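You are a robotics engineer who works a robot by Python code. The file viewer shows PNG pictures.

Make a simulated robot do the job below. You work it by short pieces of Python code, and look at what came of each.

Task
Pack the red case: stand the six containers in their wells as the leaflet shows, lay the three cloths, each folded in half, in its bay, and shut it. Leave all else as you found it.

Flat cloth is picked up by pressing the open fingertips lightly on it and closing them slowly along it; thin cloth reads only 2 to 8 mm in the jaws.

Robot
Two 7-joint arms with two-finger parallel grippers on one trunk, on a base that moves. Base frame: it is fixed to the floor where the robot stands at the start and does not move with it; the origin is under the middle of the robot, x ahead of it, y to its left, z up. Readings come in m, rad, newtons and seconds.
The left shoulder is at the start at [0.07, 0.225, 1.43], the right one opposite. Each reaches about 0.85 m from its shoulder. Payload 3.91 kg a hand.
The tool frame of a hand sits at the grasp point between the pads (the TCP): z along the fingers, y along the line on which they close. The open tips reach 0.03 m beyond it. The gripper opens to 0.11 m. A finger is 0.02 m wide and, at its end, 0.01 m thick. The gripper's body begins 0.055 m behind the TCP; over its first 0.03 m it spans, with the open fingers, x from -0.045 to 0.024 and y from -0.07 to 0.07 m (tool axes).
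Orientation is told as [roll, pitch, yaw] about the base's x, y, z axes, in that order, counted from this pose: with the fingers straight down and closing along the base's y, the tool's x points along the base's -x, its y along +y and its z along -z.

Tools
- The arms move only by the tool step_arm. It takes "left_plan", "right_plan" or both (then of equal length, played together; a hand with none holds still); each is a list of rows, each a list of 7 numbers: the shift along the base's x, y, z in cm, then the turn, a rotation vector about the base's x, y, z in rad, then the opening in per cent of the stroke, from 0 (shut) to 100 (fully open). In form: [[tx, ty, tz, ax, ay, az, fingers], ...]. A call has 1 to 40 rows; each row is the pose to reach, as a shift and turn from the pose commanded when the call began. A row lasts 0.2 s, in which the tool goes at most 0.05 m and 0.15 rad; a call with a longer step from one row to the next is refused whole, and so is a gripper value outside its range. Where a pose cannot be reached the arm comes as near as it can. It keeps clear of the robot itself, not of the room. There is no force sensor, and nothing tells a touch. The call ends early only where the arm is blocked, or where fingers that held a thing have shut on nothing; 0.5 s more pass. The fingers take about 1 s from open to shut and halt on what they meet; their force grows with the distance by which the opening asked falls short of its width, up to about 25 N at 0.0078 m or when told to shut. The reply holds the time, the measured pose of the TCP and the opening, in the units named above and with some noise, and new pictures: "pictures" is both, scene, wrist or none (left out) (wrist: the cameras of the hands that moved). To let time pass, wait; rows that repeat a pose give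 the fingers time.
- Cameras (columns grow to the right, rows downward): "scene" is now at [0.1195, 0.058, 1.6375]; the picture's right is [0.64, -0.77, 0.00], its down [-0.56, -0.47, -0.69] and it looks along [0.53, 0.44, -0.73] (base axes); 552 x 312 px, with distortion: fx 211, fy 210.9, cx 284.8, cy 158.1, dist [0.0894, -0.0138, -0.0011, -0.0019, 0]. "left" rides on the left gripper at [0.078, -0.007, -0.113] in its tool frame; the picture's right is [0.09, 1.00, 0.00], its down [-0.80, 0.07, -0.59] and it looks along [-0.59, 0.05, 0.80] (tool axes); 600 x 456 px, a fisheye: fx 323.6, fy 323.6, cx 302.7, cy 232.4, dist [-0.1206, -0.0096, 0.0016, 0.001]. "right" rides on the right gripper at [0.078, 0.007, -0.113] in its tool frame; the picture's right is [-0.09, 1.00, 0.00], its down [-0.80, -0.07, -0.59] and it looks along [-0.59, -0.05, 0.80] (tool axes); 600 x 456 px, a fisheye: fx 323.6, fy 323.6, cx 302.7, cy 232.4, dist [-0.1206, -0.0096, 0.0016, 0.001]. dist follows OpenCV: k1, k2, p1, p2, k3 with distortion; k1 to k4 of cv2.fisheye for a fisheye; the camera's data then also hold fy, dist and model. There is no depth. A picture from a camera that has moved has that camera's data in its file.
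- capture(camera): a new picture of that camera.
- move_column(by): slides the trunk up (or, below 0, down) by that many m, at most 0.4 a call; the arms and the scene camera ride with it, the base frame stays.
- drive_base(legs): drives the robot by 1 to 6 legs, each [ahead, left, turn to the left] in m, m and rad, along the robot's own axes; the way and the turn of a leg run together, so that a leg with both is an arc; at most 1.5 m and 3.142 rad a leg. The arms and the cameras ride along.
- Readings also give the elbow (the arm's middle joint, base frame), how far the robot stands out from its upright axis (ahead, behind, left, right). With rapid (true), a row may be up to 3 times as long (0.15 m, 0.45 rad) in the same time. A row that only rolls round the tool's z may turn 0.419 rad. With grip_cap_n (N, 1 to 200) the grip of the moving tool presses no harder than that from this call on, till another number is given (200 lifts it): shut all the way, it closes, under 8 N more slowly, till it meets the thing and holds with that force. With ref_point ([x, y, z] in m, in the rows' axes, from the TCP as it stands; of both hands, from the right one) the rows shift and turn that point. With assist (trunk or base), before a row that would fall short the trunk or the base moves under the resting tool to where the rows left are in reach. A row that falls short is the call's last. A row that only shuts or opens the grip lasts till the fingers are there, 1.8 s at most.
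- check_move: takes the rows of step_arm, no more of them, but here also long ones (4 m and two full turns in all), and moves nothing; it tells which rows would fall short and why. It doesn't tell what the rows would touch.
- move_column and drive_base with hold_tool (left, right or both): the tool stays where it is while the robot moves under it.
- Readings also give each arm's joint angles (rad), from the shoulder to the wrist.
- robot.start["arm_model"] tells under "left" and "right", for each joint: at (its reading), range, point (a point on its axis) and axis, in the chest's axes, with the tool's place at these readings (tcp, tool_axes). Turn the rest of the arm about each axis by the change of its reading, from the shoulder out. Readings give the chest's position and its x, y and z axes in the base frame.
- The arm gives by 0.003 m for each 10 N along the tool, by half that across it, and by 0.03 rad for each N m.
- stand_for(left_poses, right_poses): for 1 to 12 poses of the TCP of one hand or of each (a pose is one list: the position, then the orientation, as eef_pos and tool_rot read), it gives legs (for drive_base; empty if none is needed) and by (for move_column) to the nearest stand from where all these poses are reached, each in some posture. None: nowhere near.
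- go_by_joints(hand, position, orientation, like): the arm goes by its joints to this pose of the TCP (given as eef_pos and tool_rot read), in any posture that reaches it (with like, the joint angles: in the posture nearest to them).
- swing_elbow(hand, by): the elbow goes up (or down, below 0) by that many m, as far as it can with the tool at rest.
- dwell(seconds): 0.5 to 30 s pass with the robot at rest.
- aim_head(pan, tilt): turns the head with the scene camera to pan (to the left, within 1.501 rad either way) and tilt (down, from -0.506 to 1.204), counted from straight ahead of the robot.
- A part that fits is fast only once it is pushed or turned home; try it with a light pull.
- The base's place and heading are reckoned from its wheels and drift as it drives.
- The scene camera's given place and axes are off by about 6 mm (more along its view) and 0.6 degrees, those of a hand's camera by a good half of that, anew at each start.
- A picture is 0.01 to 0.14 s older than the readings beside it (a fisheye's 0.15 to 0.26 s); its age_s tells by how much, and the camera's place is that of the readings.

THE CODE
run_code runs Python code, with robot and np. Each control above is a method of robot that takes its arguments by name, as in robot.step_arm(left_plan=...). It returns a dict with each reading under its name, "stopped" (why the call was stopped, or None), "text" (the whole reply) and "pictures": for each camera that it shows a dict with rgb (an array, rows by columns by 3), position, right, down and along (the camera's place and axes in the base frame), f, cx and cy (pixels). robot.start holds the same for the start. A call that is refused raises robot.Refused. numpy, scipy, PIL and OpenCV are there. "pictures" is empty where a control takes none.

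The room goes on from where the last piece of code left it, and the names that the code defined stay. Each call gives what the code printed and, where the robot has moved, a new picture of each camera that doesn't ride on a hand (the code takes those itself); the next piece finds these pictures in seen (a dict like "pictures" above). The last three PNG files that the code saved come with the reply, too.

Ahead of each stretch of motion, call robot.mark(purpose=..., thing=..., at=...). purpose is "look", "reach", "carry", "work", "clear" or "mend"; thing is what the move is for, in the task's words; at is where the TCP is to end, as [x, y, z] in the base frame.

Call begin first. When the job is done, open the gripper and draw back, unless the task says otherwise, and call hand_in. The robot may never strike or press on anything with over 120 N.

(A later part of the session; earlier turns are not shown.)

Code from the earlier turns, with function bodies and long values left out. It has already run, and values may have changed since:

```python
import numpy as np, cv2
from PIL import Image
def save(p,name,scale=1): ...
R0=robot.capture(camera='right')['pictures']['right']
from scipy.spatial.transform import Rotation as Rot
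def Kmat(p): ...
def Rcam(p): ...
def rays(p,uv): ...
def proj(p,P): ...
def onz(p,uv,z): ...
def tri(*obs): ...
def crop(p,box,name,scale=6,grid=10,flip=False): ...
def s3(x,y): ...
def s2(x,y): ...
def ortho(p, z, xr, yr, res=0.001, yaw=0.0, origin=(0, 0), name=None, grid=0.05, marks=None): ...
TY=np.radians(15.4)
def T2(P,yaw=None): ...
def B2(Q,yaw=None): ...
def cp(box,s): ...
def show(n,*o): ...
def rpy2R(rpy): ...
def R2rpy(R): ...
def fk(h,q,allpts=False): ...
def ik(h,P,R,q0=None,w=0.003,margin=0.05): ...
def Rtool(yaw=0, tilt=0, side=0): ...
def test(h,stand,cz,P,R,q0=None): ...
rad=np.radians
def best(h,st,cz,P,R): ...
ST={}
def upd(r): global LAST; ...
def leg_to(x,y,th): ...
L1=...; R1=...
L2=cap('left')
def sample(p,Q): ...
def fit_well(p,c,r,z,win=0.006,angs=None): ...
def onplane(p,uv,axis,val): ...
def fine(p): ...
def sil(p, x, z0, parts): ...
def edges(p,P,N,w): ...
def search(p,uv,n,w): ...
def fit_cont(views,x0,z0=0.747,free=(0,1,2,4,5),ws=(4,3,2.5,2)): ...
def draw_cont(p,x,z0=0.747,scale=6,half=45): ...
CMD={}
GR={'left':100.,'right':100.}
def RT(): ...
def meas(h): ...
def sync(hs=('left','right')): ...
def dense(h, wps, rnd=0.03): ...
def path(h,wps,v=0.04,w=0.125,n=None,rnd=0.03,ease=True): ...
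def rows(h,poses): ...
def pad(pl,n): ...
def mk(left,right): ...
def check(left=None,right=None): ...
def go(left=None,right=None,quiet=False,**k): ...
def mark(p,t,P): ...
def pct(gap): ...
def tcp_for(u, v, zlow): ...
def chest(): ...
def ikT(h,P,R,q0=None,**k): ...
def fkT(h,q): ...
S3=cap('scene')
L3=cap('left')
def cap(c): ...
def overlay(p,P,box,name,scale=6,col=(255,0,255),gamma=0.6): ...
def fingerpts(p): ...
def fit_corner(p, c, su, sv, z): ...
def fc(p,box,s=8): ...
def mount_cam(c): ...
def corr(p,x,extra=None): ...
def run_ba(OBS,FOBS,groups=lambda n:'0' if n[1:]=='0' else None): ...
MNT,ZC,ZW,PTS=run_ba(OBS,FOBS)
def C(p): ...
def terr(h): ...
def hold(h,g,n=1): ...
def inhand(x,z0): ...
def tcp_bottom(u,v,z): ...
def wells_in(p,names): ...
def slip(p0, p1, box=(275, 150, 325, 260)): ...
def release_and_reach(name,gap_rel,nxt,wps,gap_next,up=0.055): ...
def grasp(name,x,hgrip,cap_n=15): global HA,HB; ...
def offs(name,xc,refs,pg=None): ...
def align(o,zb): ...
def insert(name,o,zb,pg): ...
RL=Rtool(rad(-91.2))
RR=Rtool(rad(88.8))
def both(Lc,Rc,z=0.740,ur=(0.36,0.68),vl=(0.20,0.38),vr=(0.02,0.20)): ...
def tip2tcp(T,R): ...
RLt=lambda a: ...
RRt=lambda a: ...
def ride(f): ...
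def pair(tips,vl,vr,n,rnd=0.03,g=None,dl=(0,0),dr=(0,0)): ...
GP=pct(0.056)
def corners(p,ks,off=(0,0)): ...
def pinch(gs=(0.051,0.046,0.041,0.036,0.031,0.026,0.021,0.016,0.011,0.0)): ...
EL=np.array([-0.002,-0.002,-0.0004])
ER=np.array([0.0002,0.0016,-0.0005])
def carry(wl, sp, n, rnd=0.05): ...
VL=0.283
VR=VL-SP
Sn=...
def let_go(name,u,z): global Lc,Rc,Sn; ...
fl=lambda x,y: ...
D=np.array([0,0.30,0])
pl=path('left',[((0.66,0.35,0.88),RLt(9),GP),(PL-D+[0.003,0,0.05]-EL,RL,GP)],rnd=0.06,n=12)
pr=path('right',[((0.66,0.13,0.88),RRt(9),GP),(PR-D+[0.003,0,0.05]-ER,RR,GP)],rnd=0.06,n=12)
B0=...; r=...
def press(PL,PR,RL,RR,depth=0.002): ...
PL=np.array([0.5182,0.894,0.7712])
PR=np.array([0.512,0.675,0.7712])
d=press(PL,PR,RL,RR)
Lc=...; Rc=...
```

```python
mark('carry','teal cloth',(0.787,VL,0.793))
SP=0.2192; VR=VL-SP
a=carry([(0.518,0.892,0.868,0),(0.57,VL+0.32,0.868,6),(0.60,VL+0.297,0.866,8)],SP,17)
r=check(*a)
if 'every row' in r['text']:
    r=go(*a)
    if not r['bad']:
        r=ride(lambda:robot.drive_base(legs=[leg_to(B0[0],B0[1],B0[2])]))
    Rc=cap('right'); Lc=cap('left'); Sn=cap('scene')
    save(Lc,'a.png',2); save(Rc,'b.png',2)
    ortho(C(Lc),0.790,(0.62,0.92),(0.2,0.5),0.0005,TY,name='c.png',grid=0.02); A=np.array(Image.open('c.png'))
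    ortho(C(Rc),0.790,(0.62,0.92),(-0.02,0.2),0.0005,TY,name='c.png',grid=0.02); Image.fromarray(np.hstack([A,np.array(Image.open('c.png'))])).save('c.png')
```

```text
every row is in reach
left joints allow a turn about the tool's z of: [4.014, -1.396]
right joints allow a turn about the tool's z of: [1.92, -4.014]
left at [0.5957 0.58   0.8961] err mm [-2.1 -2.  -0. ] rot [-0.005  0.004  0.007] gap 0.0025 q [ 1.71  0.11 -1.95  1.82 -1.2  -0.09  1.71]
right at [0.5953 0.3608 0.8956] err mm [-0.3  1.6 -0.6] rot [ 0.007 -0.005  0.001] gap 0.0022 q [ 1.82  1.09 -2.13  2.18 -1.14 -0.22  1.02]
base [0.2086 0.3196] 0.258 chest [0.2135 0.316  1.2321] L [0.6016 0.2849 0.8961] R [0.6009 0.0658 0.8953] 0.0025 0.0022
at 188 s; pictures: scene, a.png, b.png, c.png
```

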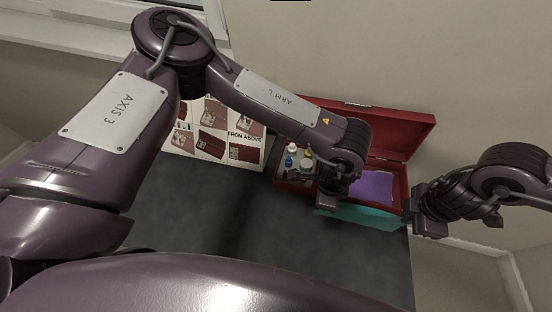

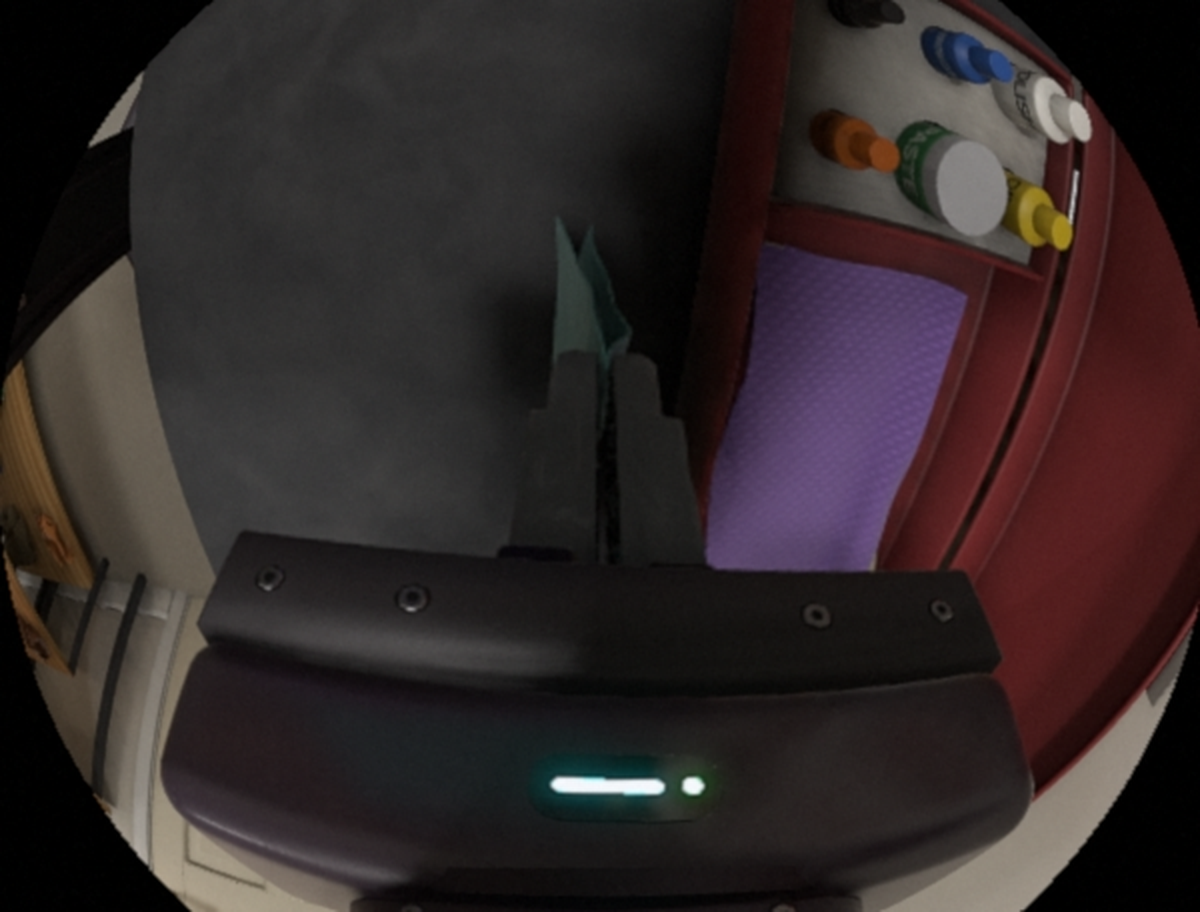

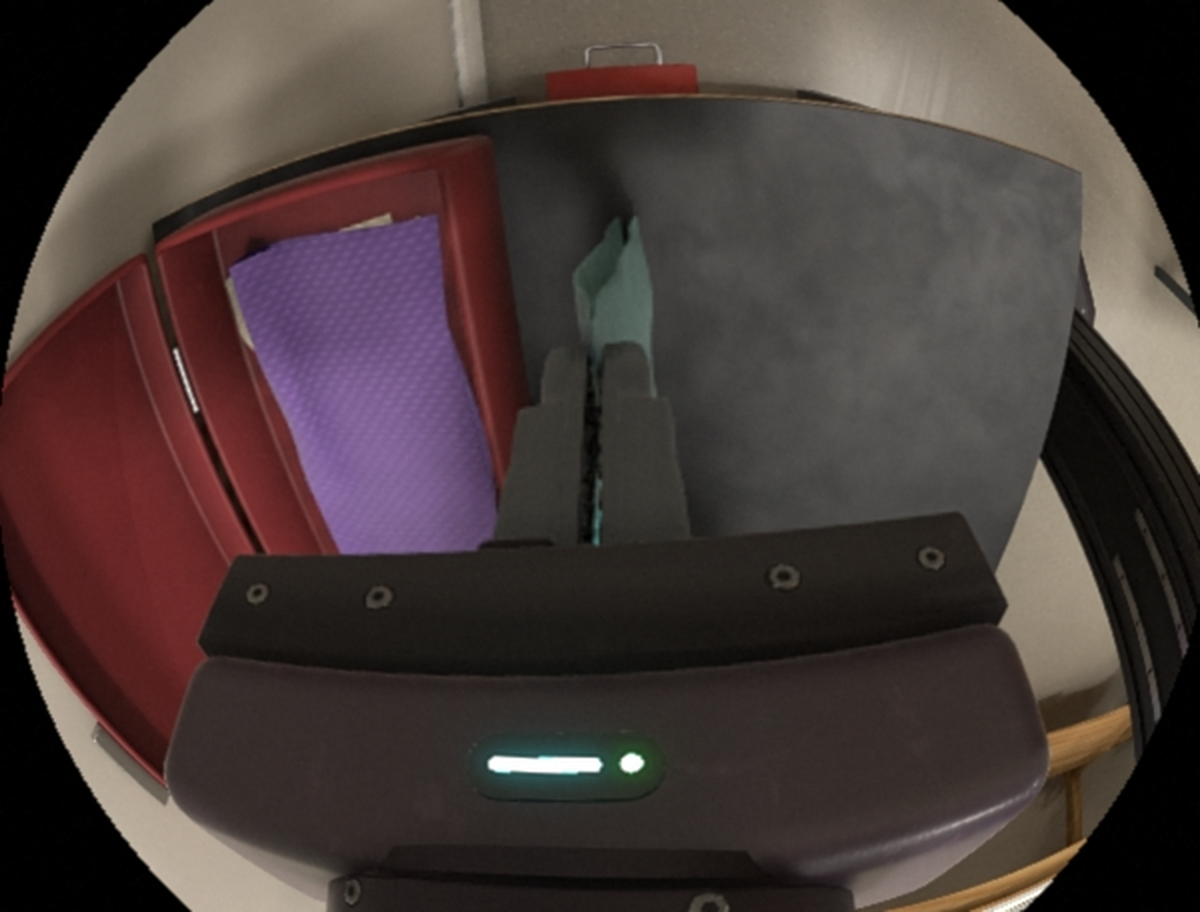

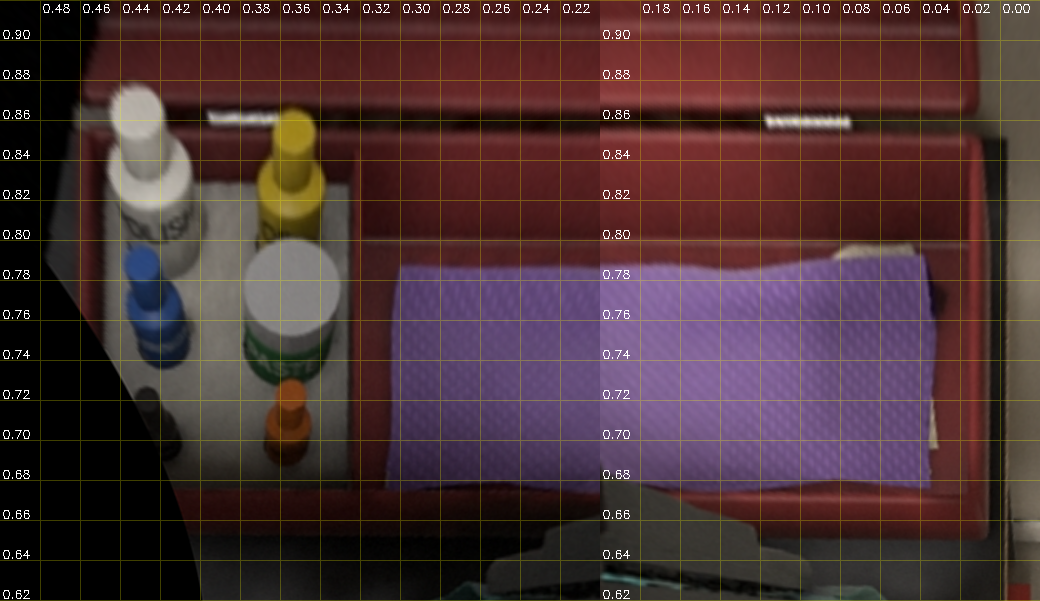

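```python
VL=0.276; VR=VL-SP
a=pair([(0.685,0.838,11),(0.745,0.811,14),(0.78,0.781,15),(0.799,0.767,15)],VL+0.0005,VR,11)
r=check(*a)
if 'every row' in r['text']:
    go(*a)
    Rc=cap('right'); Lc=cap('left'); Sn=cap('scene')
    save(Lc,'a.png',2); save(Rc,'b.png',2); crop(Sn,(270,120,430,240),'c.png',6,grid=0)
```

```text
every row is in reach
left joints allow a turn about the tool's z of: [4.538, -4.014]
right joints allow a turn about the tool's z of: [2.618, -3.84]
left at [0.7906 0.277  0.7965] err mm [-2.6 -1.5  0.1] rot [-0.007  0.004  0.005] gap 0.0025 q [ 1.48 -0.13 -2.17  0.94 -0.92  0.01  1.2 ]
right at [0.7906 0.0578 0.7964] err mm [-0.4  2.6 -0.1] rot [ 0.009 -0.003  0.001] gap 0.0022 q [ 1.52  0.67 -2.11  1.36 -0.79 -0.1   0.71]
at 190 s; pictures: scene, a.png, b.png, c.png
```

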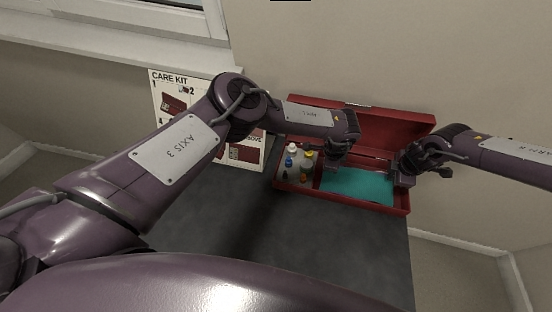

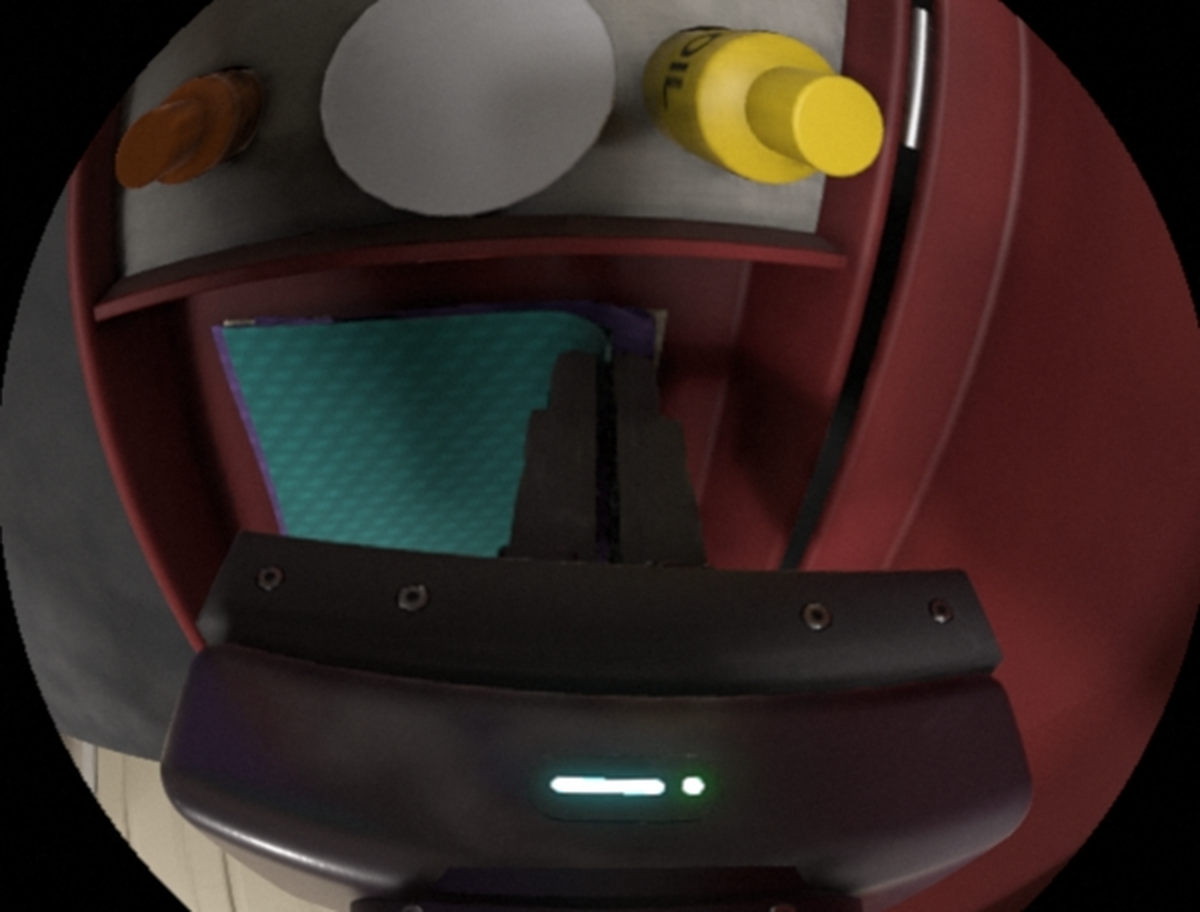

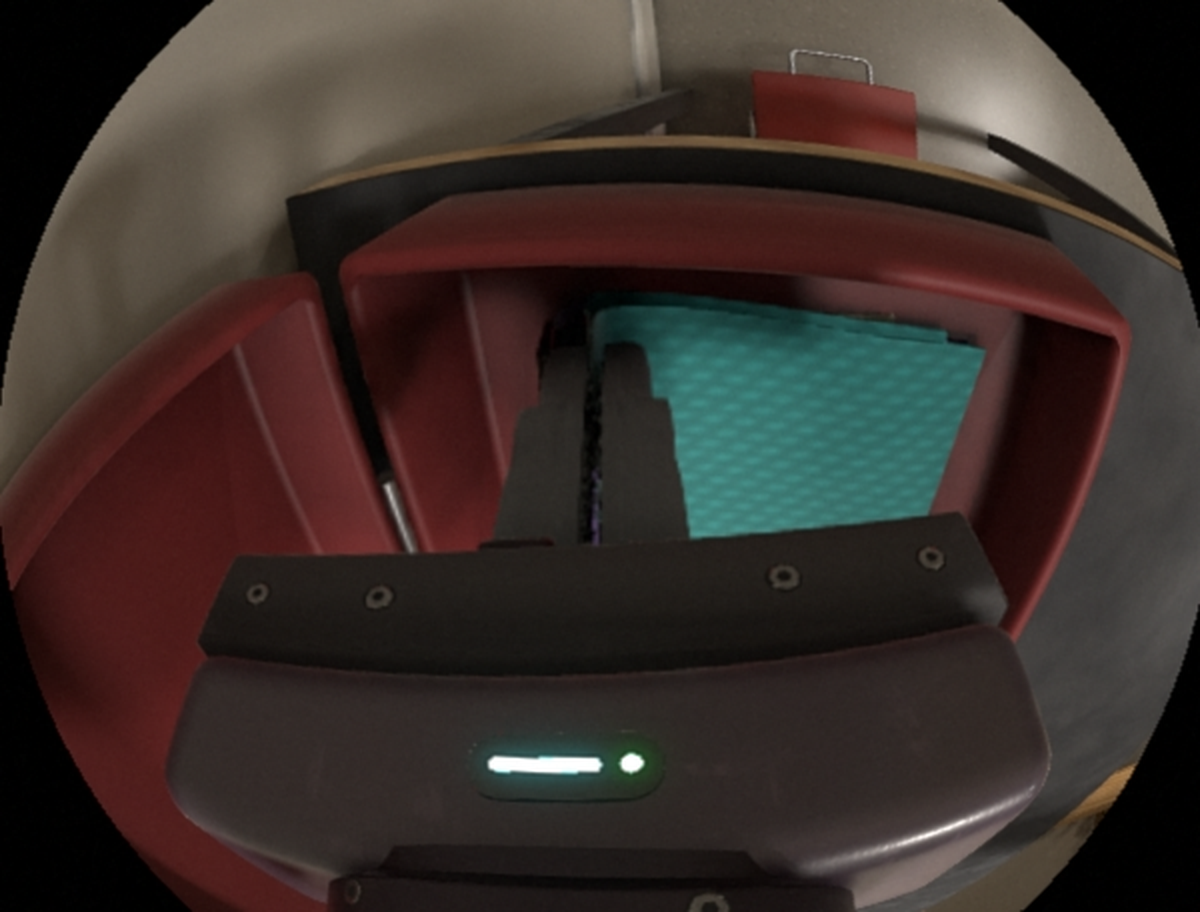

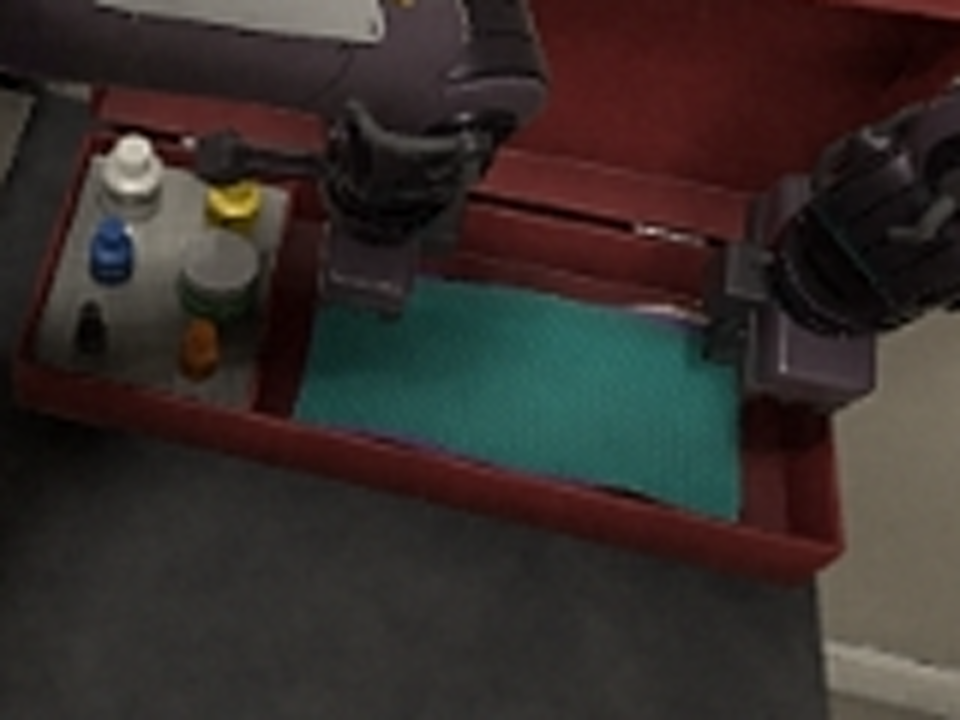

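```python
let_go('teal cloth',0.799,0.767)
save(Lc,'c.png',2)
```

```text
left joints allow a turn about the tool's z of: [4.538, -4.189]
right joints allow a turn about the tool's z of: [2.443, -4.014]
left at [0.7777 0.2783 0.8694] err mm [-2.  -0.7 -0.1] rot [-0.01   0.003  0.003] gap 0.0184 q [ 1.63 -0.04 -2.07  1.16 -1.04  0.02  1.27]
right at [0.7771 0.0577 0.8696] err mm [-0.4  2.5 -0. ] rot [ 0.007 -0.004  0.001] gap 0.0184 q [ 1.68  0.76 -2.09  1.54 -0.95 -0.08  0.77]
at 194 s; pictures: scene, a.png, b.png, c.png
```

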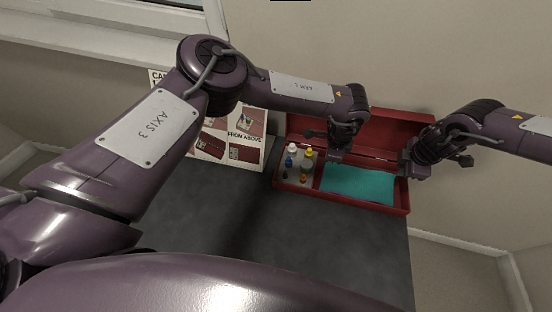

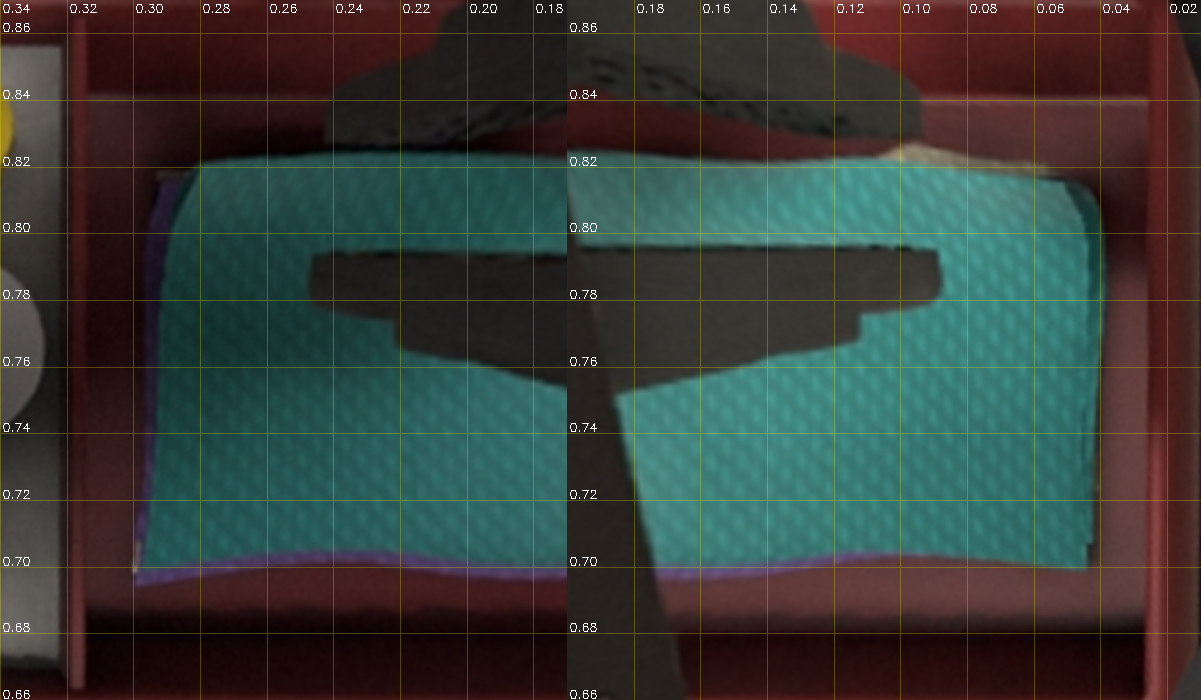

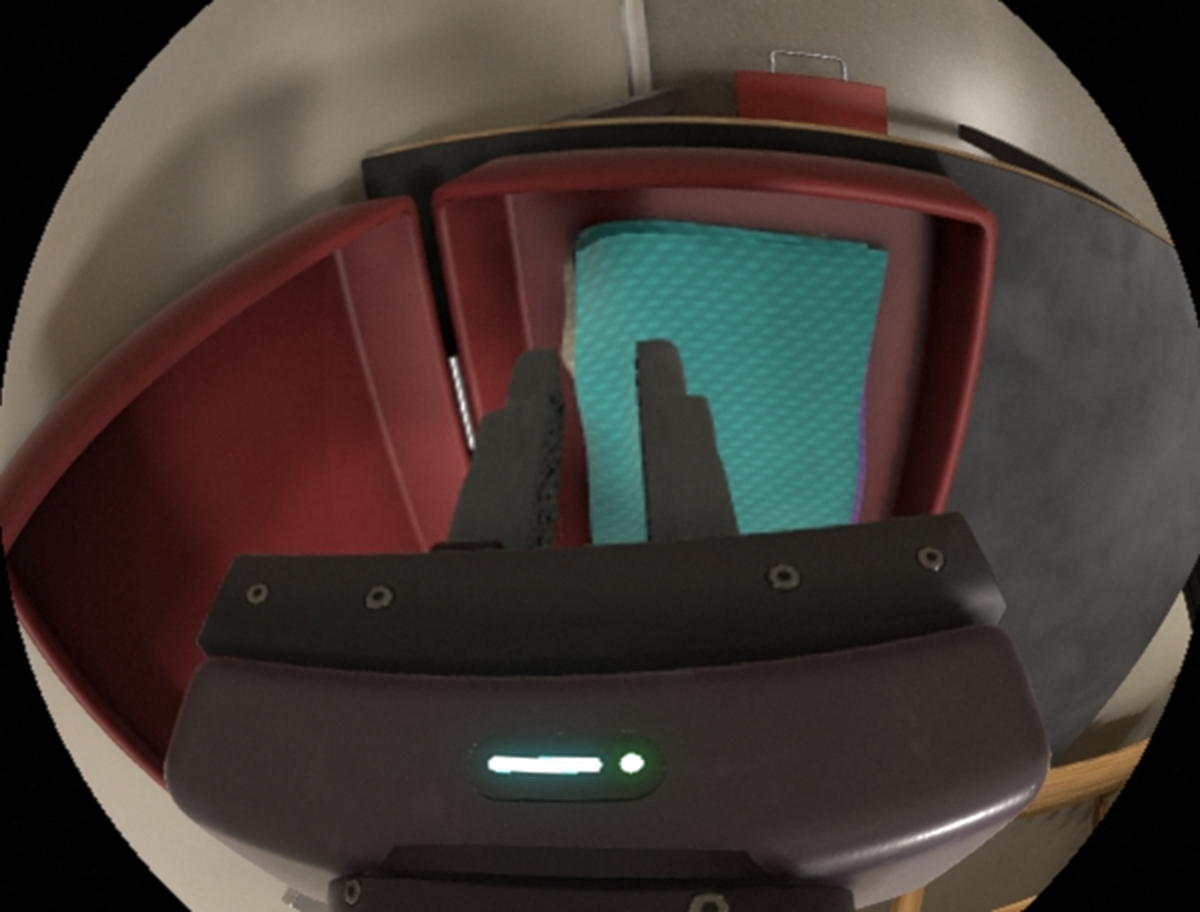

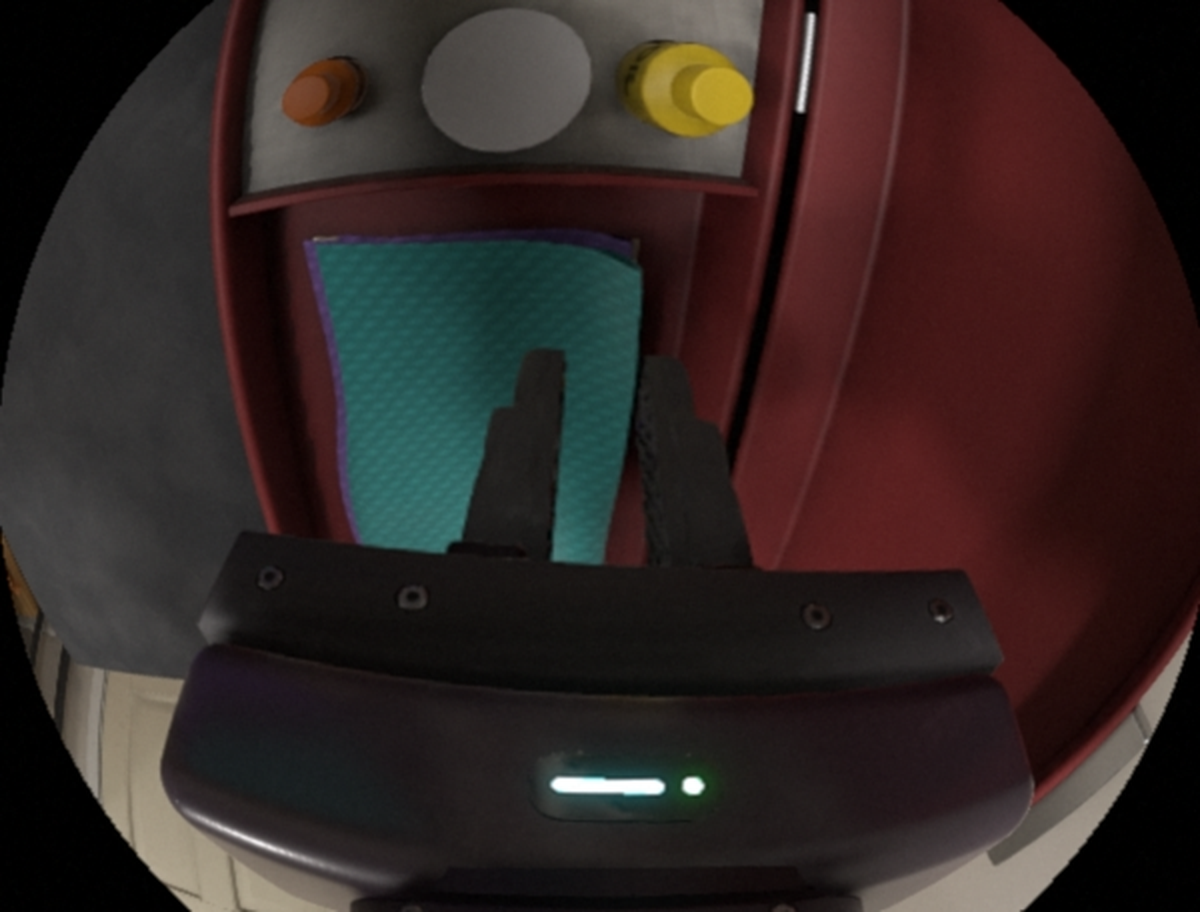

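```python
def fcg(p,box,s,gamma=0.7):
    x0,y0,x1,y1=box
    im=cv2.resize(p['rgb'][y0:y1,x0:x1],None,fx=s,fy=s,interpolation=cv2.INTER_CUBIC)
    return np.clip(255*(im/255.)**gamma,0,255).astype(np.uint8)
crop(Lc,(470,330,600,456),'a.png',7)
Image.fromarray(np.hstack([fcg(R0,(520,300,580,350),10),fcg(L1,(15,310,75,360),10)])).save('b.png')
Image.fromarray(np.vstack([fcg(S3,(330,85,390,115),14),fcg(Sn,(330,88,390,118),14)])).save('c.png')
```

```text
at 194 s; pictures: a.png, b.png, c.png
```

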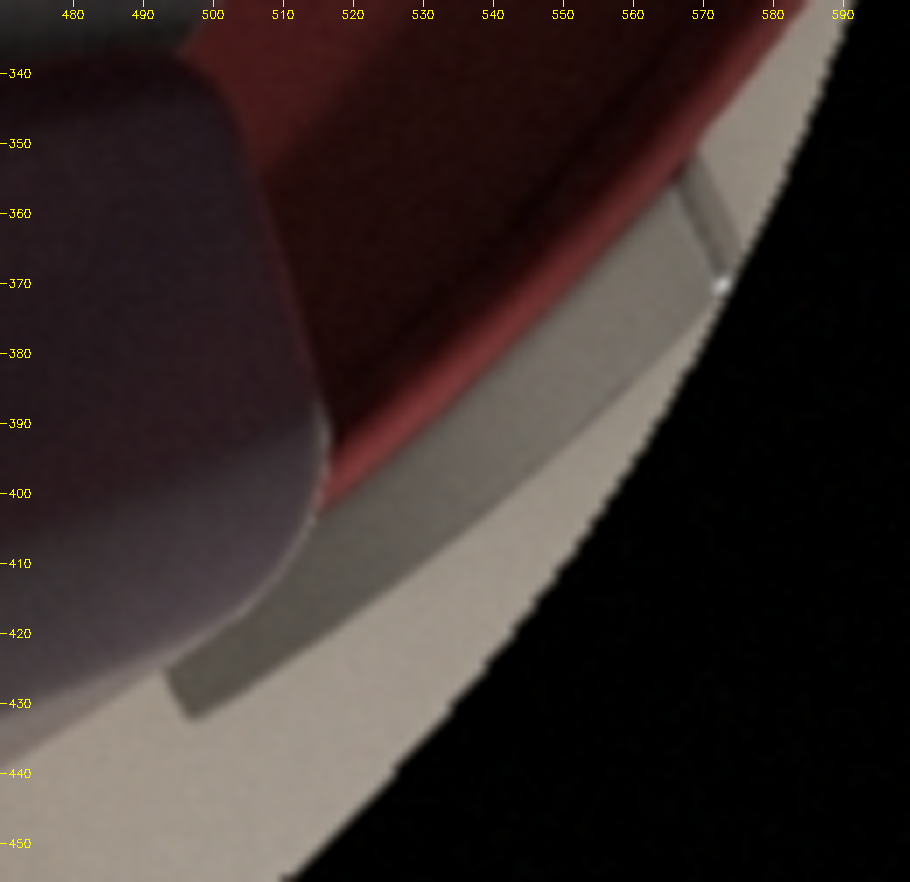

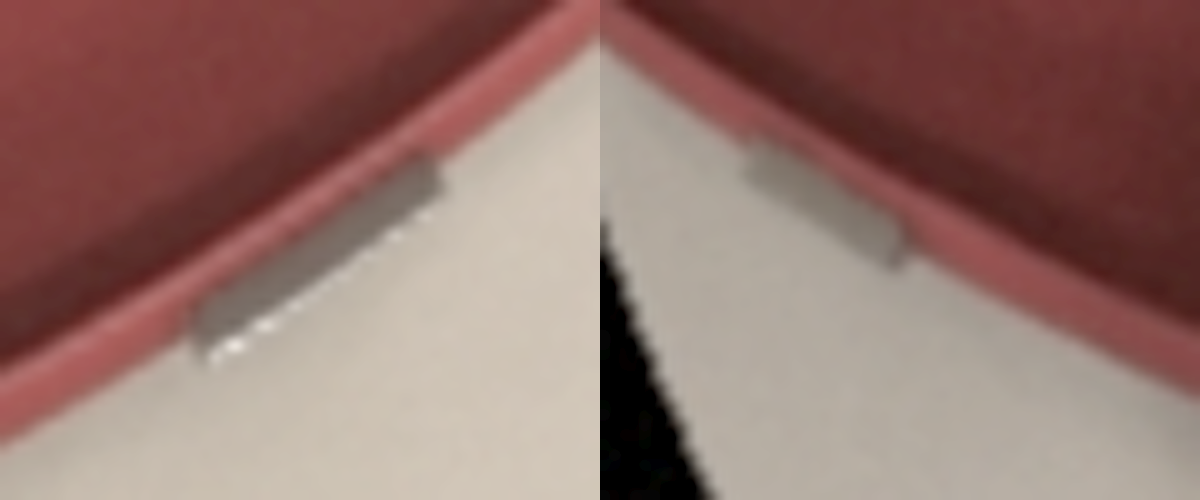

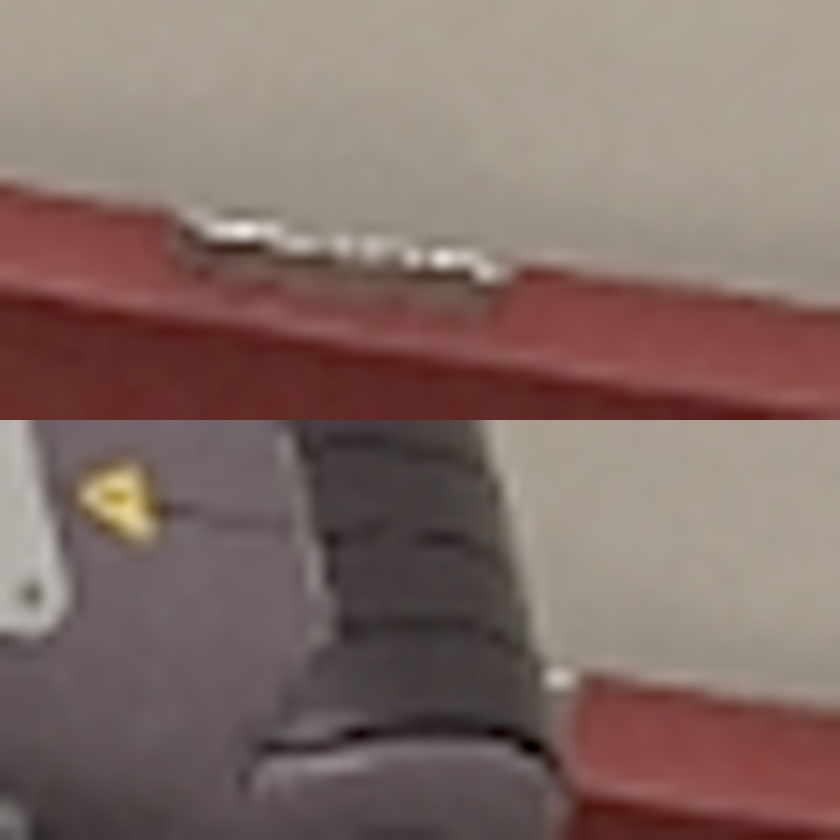

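```python
R0c=corr(R0,MNT['right'],np.array([-0.0007,0.0021,-0.0069]))
r0=cp((520,300),10); l1=cp((15,310),10); s3_=cp((330,85),14); lcc=cp((470,330),7)
show('tab left root',(R0c,r0(425,150)),(C(L1),l1(910-600,235)),(C(S3),s3_(172,268)))
show('tab left tip',(R0c,r0(442,190)),(C(L1),l1(895-600,270)),(C(S3),s3_(178,222)))
show('tab right root',(R0c,r0(190,310)),(C(L1),l1(765-600,138)),(C(S3),s3_(495,322)))
show('tab right tip',(R0c,r0(203,358)),(C(L1),l1(742-600,178)),(C(S3),s3_(503,278)))
Lcc=C(Lc)
for n,uv,v in (('left tip front',lcc(722,287),0.274),('right tip front',lcc(193,720),0.194),('left root',lcc(675,183),0.274)):
    print(n,onplane(Lcc,[uv],1,v))
# the wall: foot of the skirting in R1
print('skirting',T2(onz(C(R1),[fl(945,582),fl(1025,560)],0.0)),T2(onz(C(L1),[fl(415,582),fl(200,548)],0.0)))
print('table back corner',T2(onz(C(Rc),[s2(363,160)],0.739)))
print('hinge',T2(onz(C(Rc),[s2(454,355),s2(472,447)],0.790)),T2(onz(Lcc,[s2(810,15),s2(802,112)],0.790)))
print(Lcc['position'],T2(Lcc['position']))
```

```text
tab left root [0.8861 0.2792 0.9785] [0.0009, 0.0021, 0.0024]
tab left tip [0.8861 0.2798 0.9909] [0.0006, 0.0009, 0.0008]
tab right root [0.8858 0.2013 0.9773] [0.0021, 0.0023, 0.0036]
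tab right tip [0.8842 0.2011 0.9919] [0.0003, 0.0021, 0.002]
left tip front [[0.8871 0.274  0.9935]]
right tip front [[0.8889 0.194  0.9931]]
left root [[0.8861 0.274  0.9806]]
skirting [[ 0.911  -0.5373  0.    ]
 [ 0.9066 -0.8442  0.    ]] [[0.9173 1.2211 0.    ]
 [0.9087 1.8294 0.    ]]
table back corner [[0.9176 0.002  0.739 ]]
hinge [[0.8566 0.0793 0.79  ]
 [0.8582 0.1219 0.79  ]] [[0.8584 0.397  0.79  ]
 [0.8593 0.356  0.79  ]]
[0.6227 0.5453 0.9763] [0.7452 0.3603 0.9763]
at 194 s; pictures: none, as the robot has not moved
```

```python
HG=np.array([0.858,0.790]); G0=np.array([0.890,0.9875]); VT=0.234
def lid_pose(dth,tilt,yaw=180,G=None):
    G=G0 if G is None else G
    a=rad(dth); r=G-HG; g=HG+np.array([r[0]*np.cos(a)-r[1]*np.sin(a),r[0]*np.sin(a)+r[1]*np.cos(a)])
    R=Rtool(rad(yaw),rad(tilt)); return np.array([g[0],VT,g[1]])-0.025*R[:,2],R
tl=lambda d:35+40*d/96
q=np.array(ST['right_joint angles']); q[6]-=1.5
for d in (0,16,32,48,64,80,96):
    P,R=lid_pose(d,tl(d)); q,e=ikT('right',P,R,q); _,_,pts=fkT('right',q); print(d,P,q.round(2),round(e,4),'elbow',pts[3].round(2),'wrist',pts[4].round(2),pts[5].round(2))
Pg,Rg=lid_pose(0,35); Ppre=Pg-0.05*Rg[:,2]
GO=pct(0.106)
wr=[((0.745,0.11,0.96),Rtool(rad(125),rad(22)),GO),((0.775,0.21,1.05),Rtool(rad(170),rad(33)),GO),(Ppre-ER,Rg,GO)]
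pr=path('right',wr+[(Pg,)]+[lid_pose(d,tl(d)) for d in range(12,97,12)],v=0.045,w=0.14)
pl=path('left',[((0.66,0.35,0.885),RLt(9),100),((0.53,0.56,0.88),RLt(0),100)],rnd=0.06,n=11)
print(len(pr)); r=check(pl,pr)
```

```text
0 [0.8757 0.234  1.008 ] [ 1.81  0.32 -1.95  1.36 -1.01 -0.25 -0.54] 0.0 elbow [0.56 0.01 1.29] wrist [0.74 0.22 1.23] [0.77 0.23 1.16]
16 [0.8177 0.234  1.0073] [ 1.84  0.43 -1.96  1.7  -1.03 -0.48 -0.36] 0.0 elbow [ 0.55 -0.02  1.3 ] wrist [0.67 0.22 1.22] [0.69 0.23 1.15]
32 [0.7618 0.234  0.9911] [ 1.83  0.47 -2.01  1.95 -1.06 -0.74 -0.18] 0.0 elbow [ 0.55 -0.03  1.29] wrist [0.61 0.22 1.19] [0.62 0.23 1.12]
48 [0.7122 0.234  0.9603] [ 1.73  0.42 -2.06  2.07 -1.17 -1.03  0.04] 0.0001 elbow [ 0.56 -0.02  1.27] wrist [0.56 0.24 1.14] [0.56 0.23 1.07]
64 [0.6725 0.234  0.9172] [ 1.41  0.46 -1.99  2.08 -1.2  -1.43 -0.01] 0.0001 elbow [ 0.55 -0.03  1.18] wrist [0.53 0.23 1.08] [0.51 0.23 1.01]
80 [0.6458 0.234  0.865 ] [ 1.32  0.33 -2.18  1.97 -1.12 -1.67  0.12] 0.0 elbow [0.55 0.   1.15] wrist [0.5  0.24 1.  ] [0.47 0.23 0.94]
96 [0.6341 0.234  0.8077] [ 1.21  0.17 -2.37  1.74 -1.03 -1.8   0.24] 0.0 elbow [0.55 0.05 1.11] wrist [0.49 0.25 0.92] [0.45 0.23 0.86]
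22
right hand would fall short: row 20, 21, 22 (row 20: the arm would meet the robot's body; short by 0.011 m and 0.017 rad; another posture of the arm reaches the last pose; with assist the robot looks for a place from which the rows are in reach)
at 194 s; pictures: scene
```

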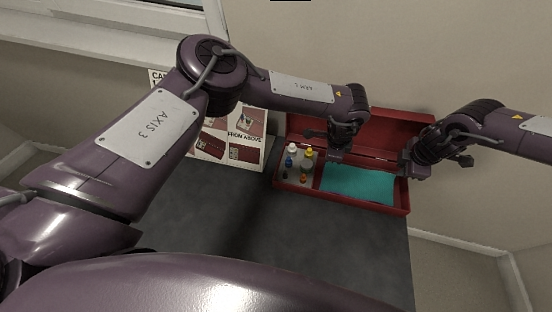

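```python
for te in (75,65,55):
  for lv in (0.56,0.68):
    tl=lambda d:35+(te-35)*d/96
    pr=path('right',wr+[(Pg,)]+[lid_pose(d,tl(d)) for d in range(12,97,12)],v=0.045,w=0.14,n=34)
    pl=path('left',[((0.66,0.35,0.885),RLt(9),100),((0.55,lv,0.88),RLt(0),100)],rnd=0.06,n=14)
    print(te,lv,end=' '); r=check(pl,pr)
```

```text
75 0.56 right hand would fall short: row 32, 33, 34 (row 32: the arm would meet the robot's body; short by 0.028 m and 0.052 rad; another posture of the arm reaches the last pose; with assist the robot looks for a place from which the rows are in reach)
75 0.68 right hand would fall short: row 32, 33, 34 (row 32: the arm would meet the robot's body; short by 0.028 m and 0.052 rad; another posture of the arm reaches the last pose; with assist the robot looks for a place from which the rows are in reach)
65 0.56 every row is in reach
65 0.68 every row is in reach
55 0.56 every row is in reach
55 0.68 every row is in reach
at 194 s; pictures: scene
```

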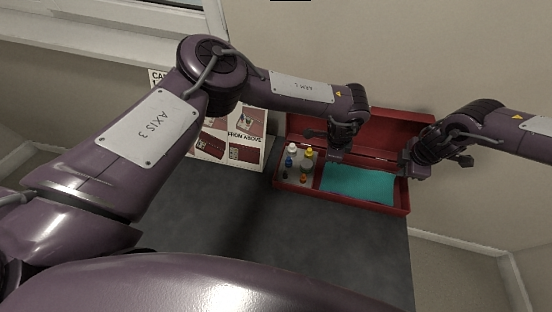

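```python
tl=lambda d:35+27*d/96
mark('reach','lid of the red case',Pg)
pr=path('right',wr,v=0.04,w=0.13,rnd=0.05)
pl=path('left',[((0.66,0.35,0.885),RLt(9),100),((0.55,0.56,0.88),RLt(0),100)],rnd=0.06,n=11)
print(len(pr))
go(pl,pr)
upd(robot.dwell(seconds=0.5))
Rc=cap('right'); Sn=cap('scene'); Lc=cap('left')
tab=np.array([(u,v,z) for u in (0.887,0.893) for v in (0.194,0.274) for z in (0.976,0.993)])
Image.fromarray(overlay(C(Rc),B2(tab),(100,60,500,300),None,scale=3,gamma=0.8)).save('a.png')
crop(Sn,(260,60,450,230),'b.png',5,grid=0)
```

```text
15
left joints allow a turn about the tool's z of: [4.189, -1.92]
right joints allow a turn about the tool's z of: [3.665, -2.793]
left at [0.5482 0.5589 0.8805] err mm [-1.8 -1.1  0.5] rot [-0.005  0.002  0.005] gap 0.1094 q [ 1.78  1.1  -2.16  2.25 -1.19 -0.17  1.11]
right at [0.8457 0.2364 1.0489] err mm [-1.   4.  -0.5] rot [0.004 0.007 0.003] gap 0.1058 q [ 2.05  0.33 -2.11  1.56 -0.97 -0.11 -0.35]
at 198 s; pictures: scene, a.png, b.png
```

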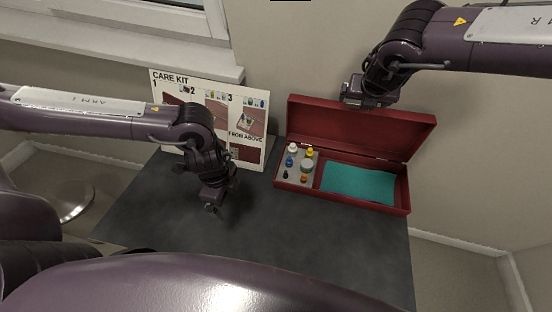

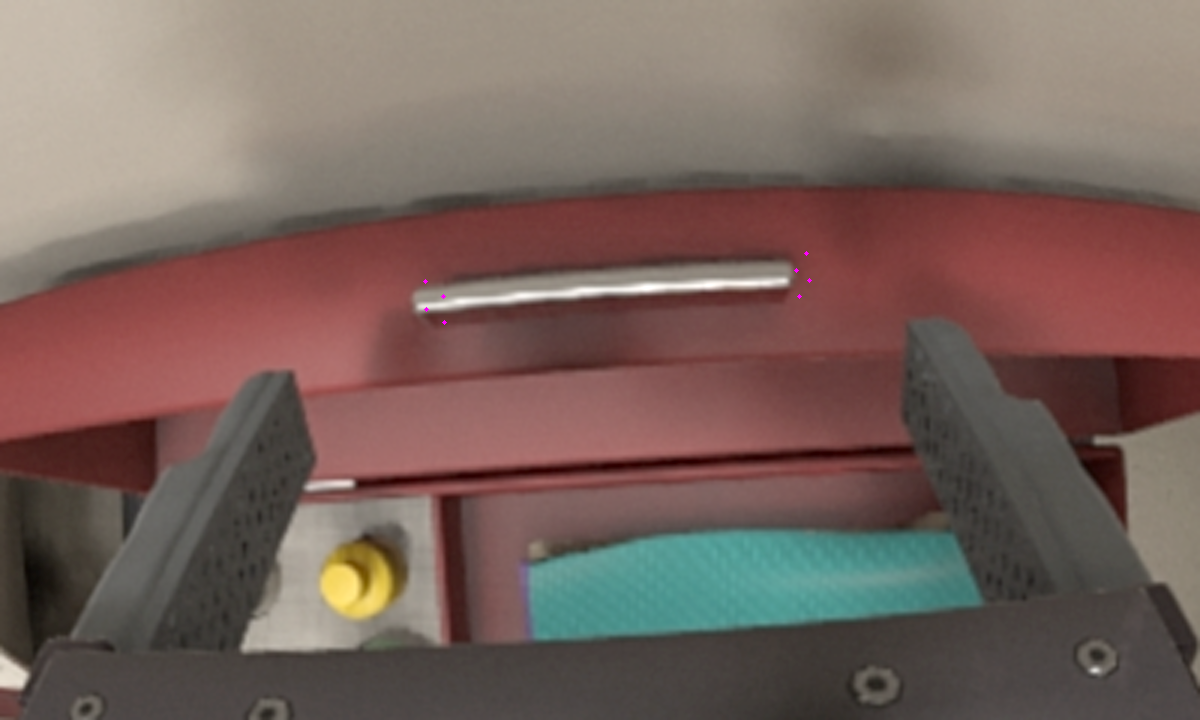

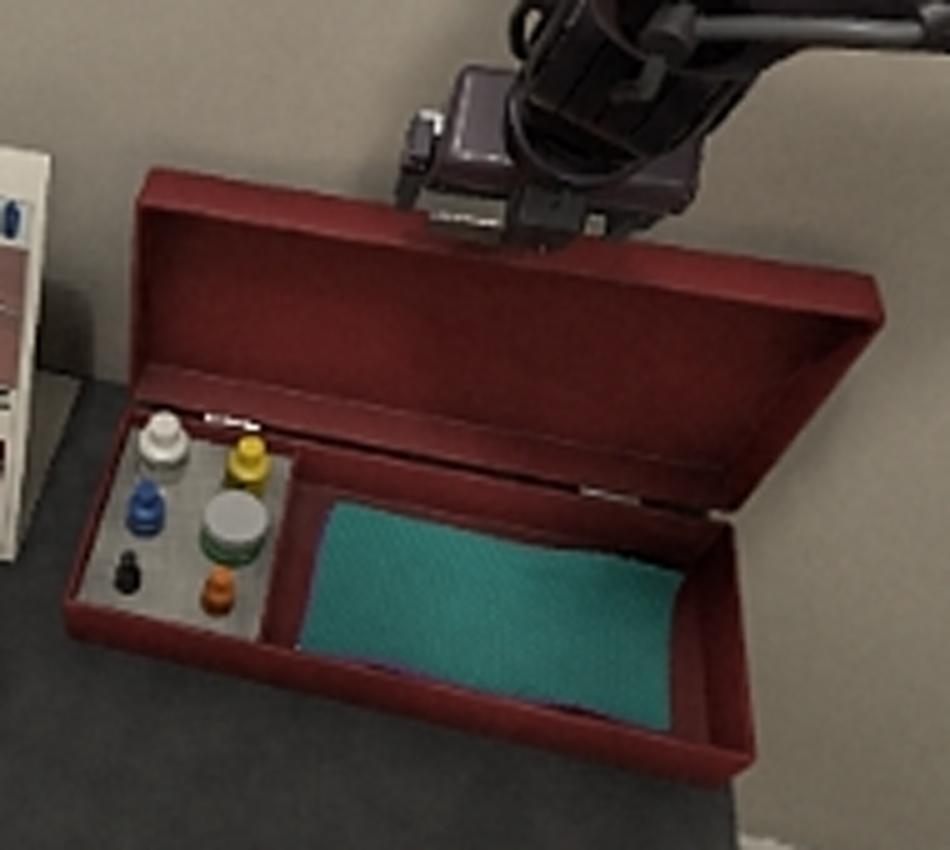

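```python
t3=cp((100,60),3)
E=T2(onz(C(Rc),[t3(414,301),t3(794,273)],0.993)); print(E,E.mean(0),np.linalg.norm(E[0]-E[1]))
print('rim',T2(onz(C(Rc),[t3(600,366)],0.975)),'back',T2(onz(C(Rc),[t3(600,192)],0.970)))
VT=E[:,1].mean(); G0=np.array([E[:,0].mean()-0.0006,0.9878]); print(VT,G0)
Pg,Rg=lid_pose(0,35)
eR=terr('right'); m=meas('right'); dR=m[1]@CMD['right'][1].T; print(eR)
go(None,path('right',[(Pg-eR,dR.T@Rg)],v=0.02))
Rc=cap('right'); save(Rc,'a.png',2); crop(cap('scene'),(320,70,400,130),'b.png',10,grid=0); print(meas('right')[0],Pg)
```

```text
[[0.8889 0.2765 0.993 ]
 [0.8885 0.197  0.993 ]] [0.8887 0.2368 0.993 ] 0.07951228029349755
rim [[0.8737 0.2394 0.975 ]] back [[0.9163 0.2369 0.97  ]]
0.2367512757763665 [0.8881 0.9878]
[-0.001   0.0041 -0.0004]
right joints allow a turn about the tool's z of: [6.283, -2.793]
right at [0.8736 0.2375 1.0107] err mm [-1.1  4.9  2. ] rot [0.002 0.004 0.006] gap 0.1055 q [ 1.95  0.27 -2.15  1.42 -0.9  -0.14 -0.41]
[0.8736 0.2375 1.0107] [0.8738 0.2368 1.0083]
at 199 s; pictures: scene, a.png, b.png
```

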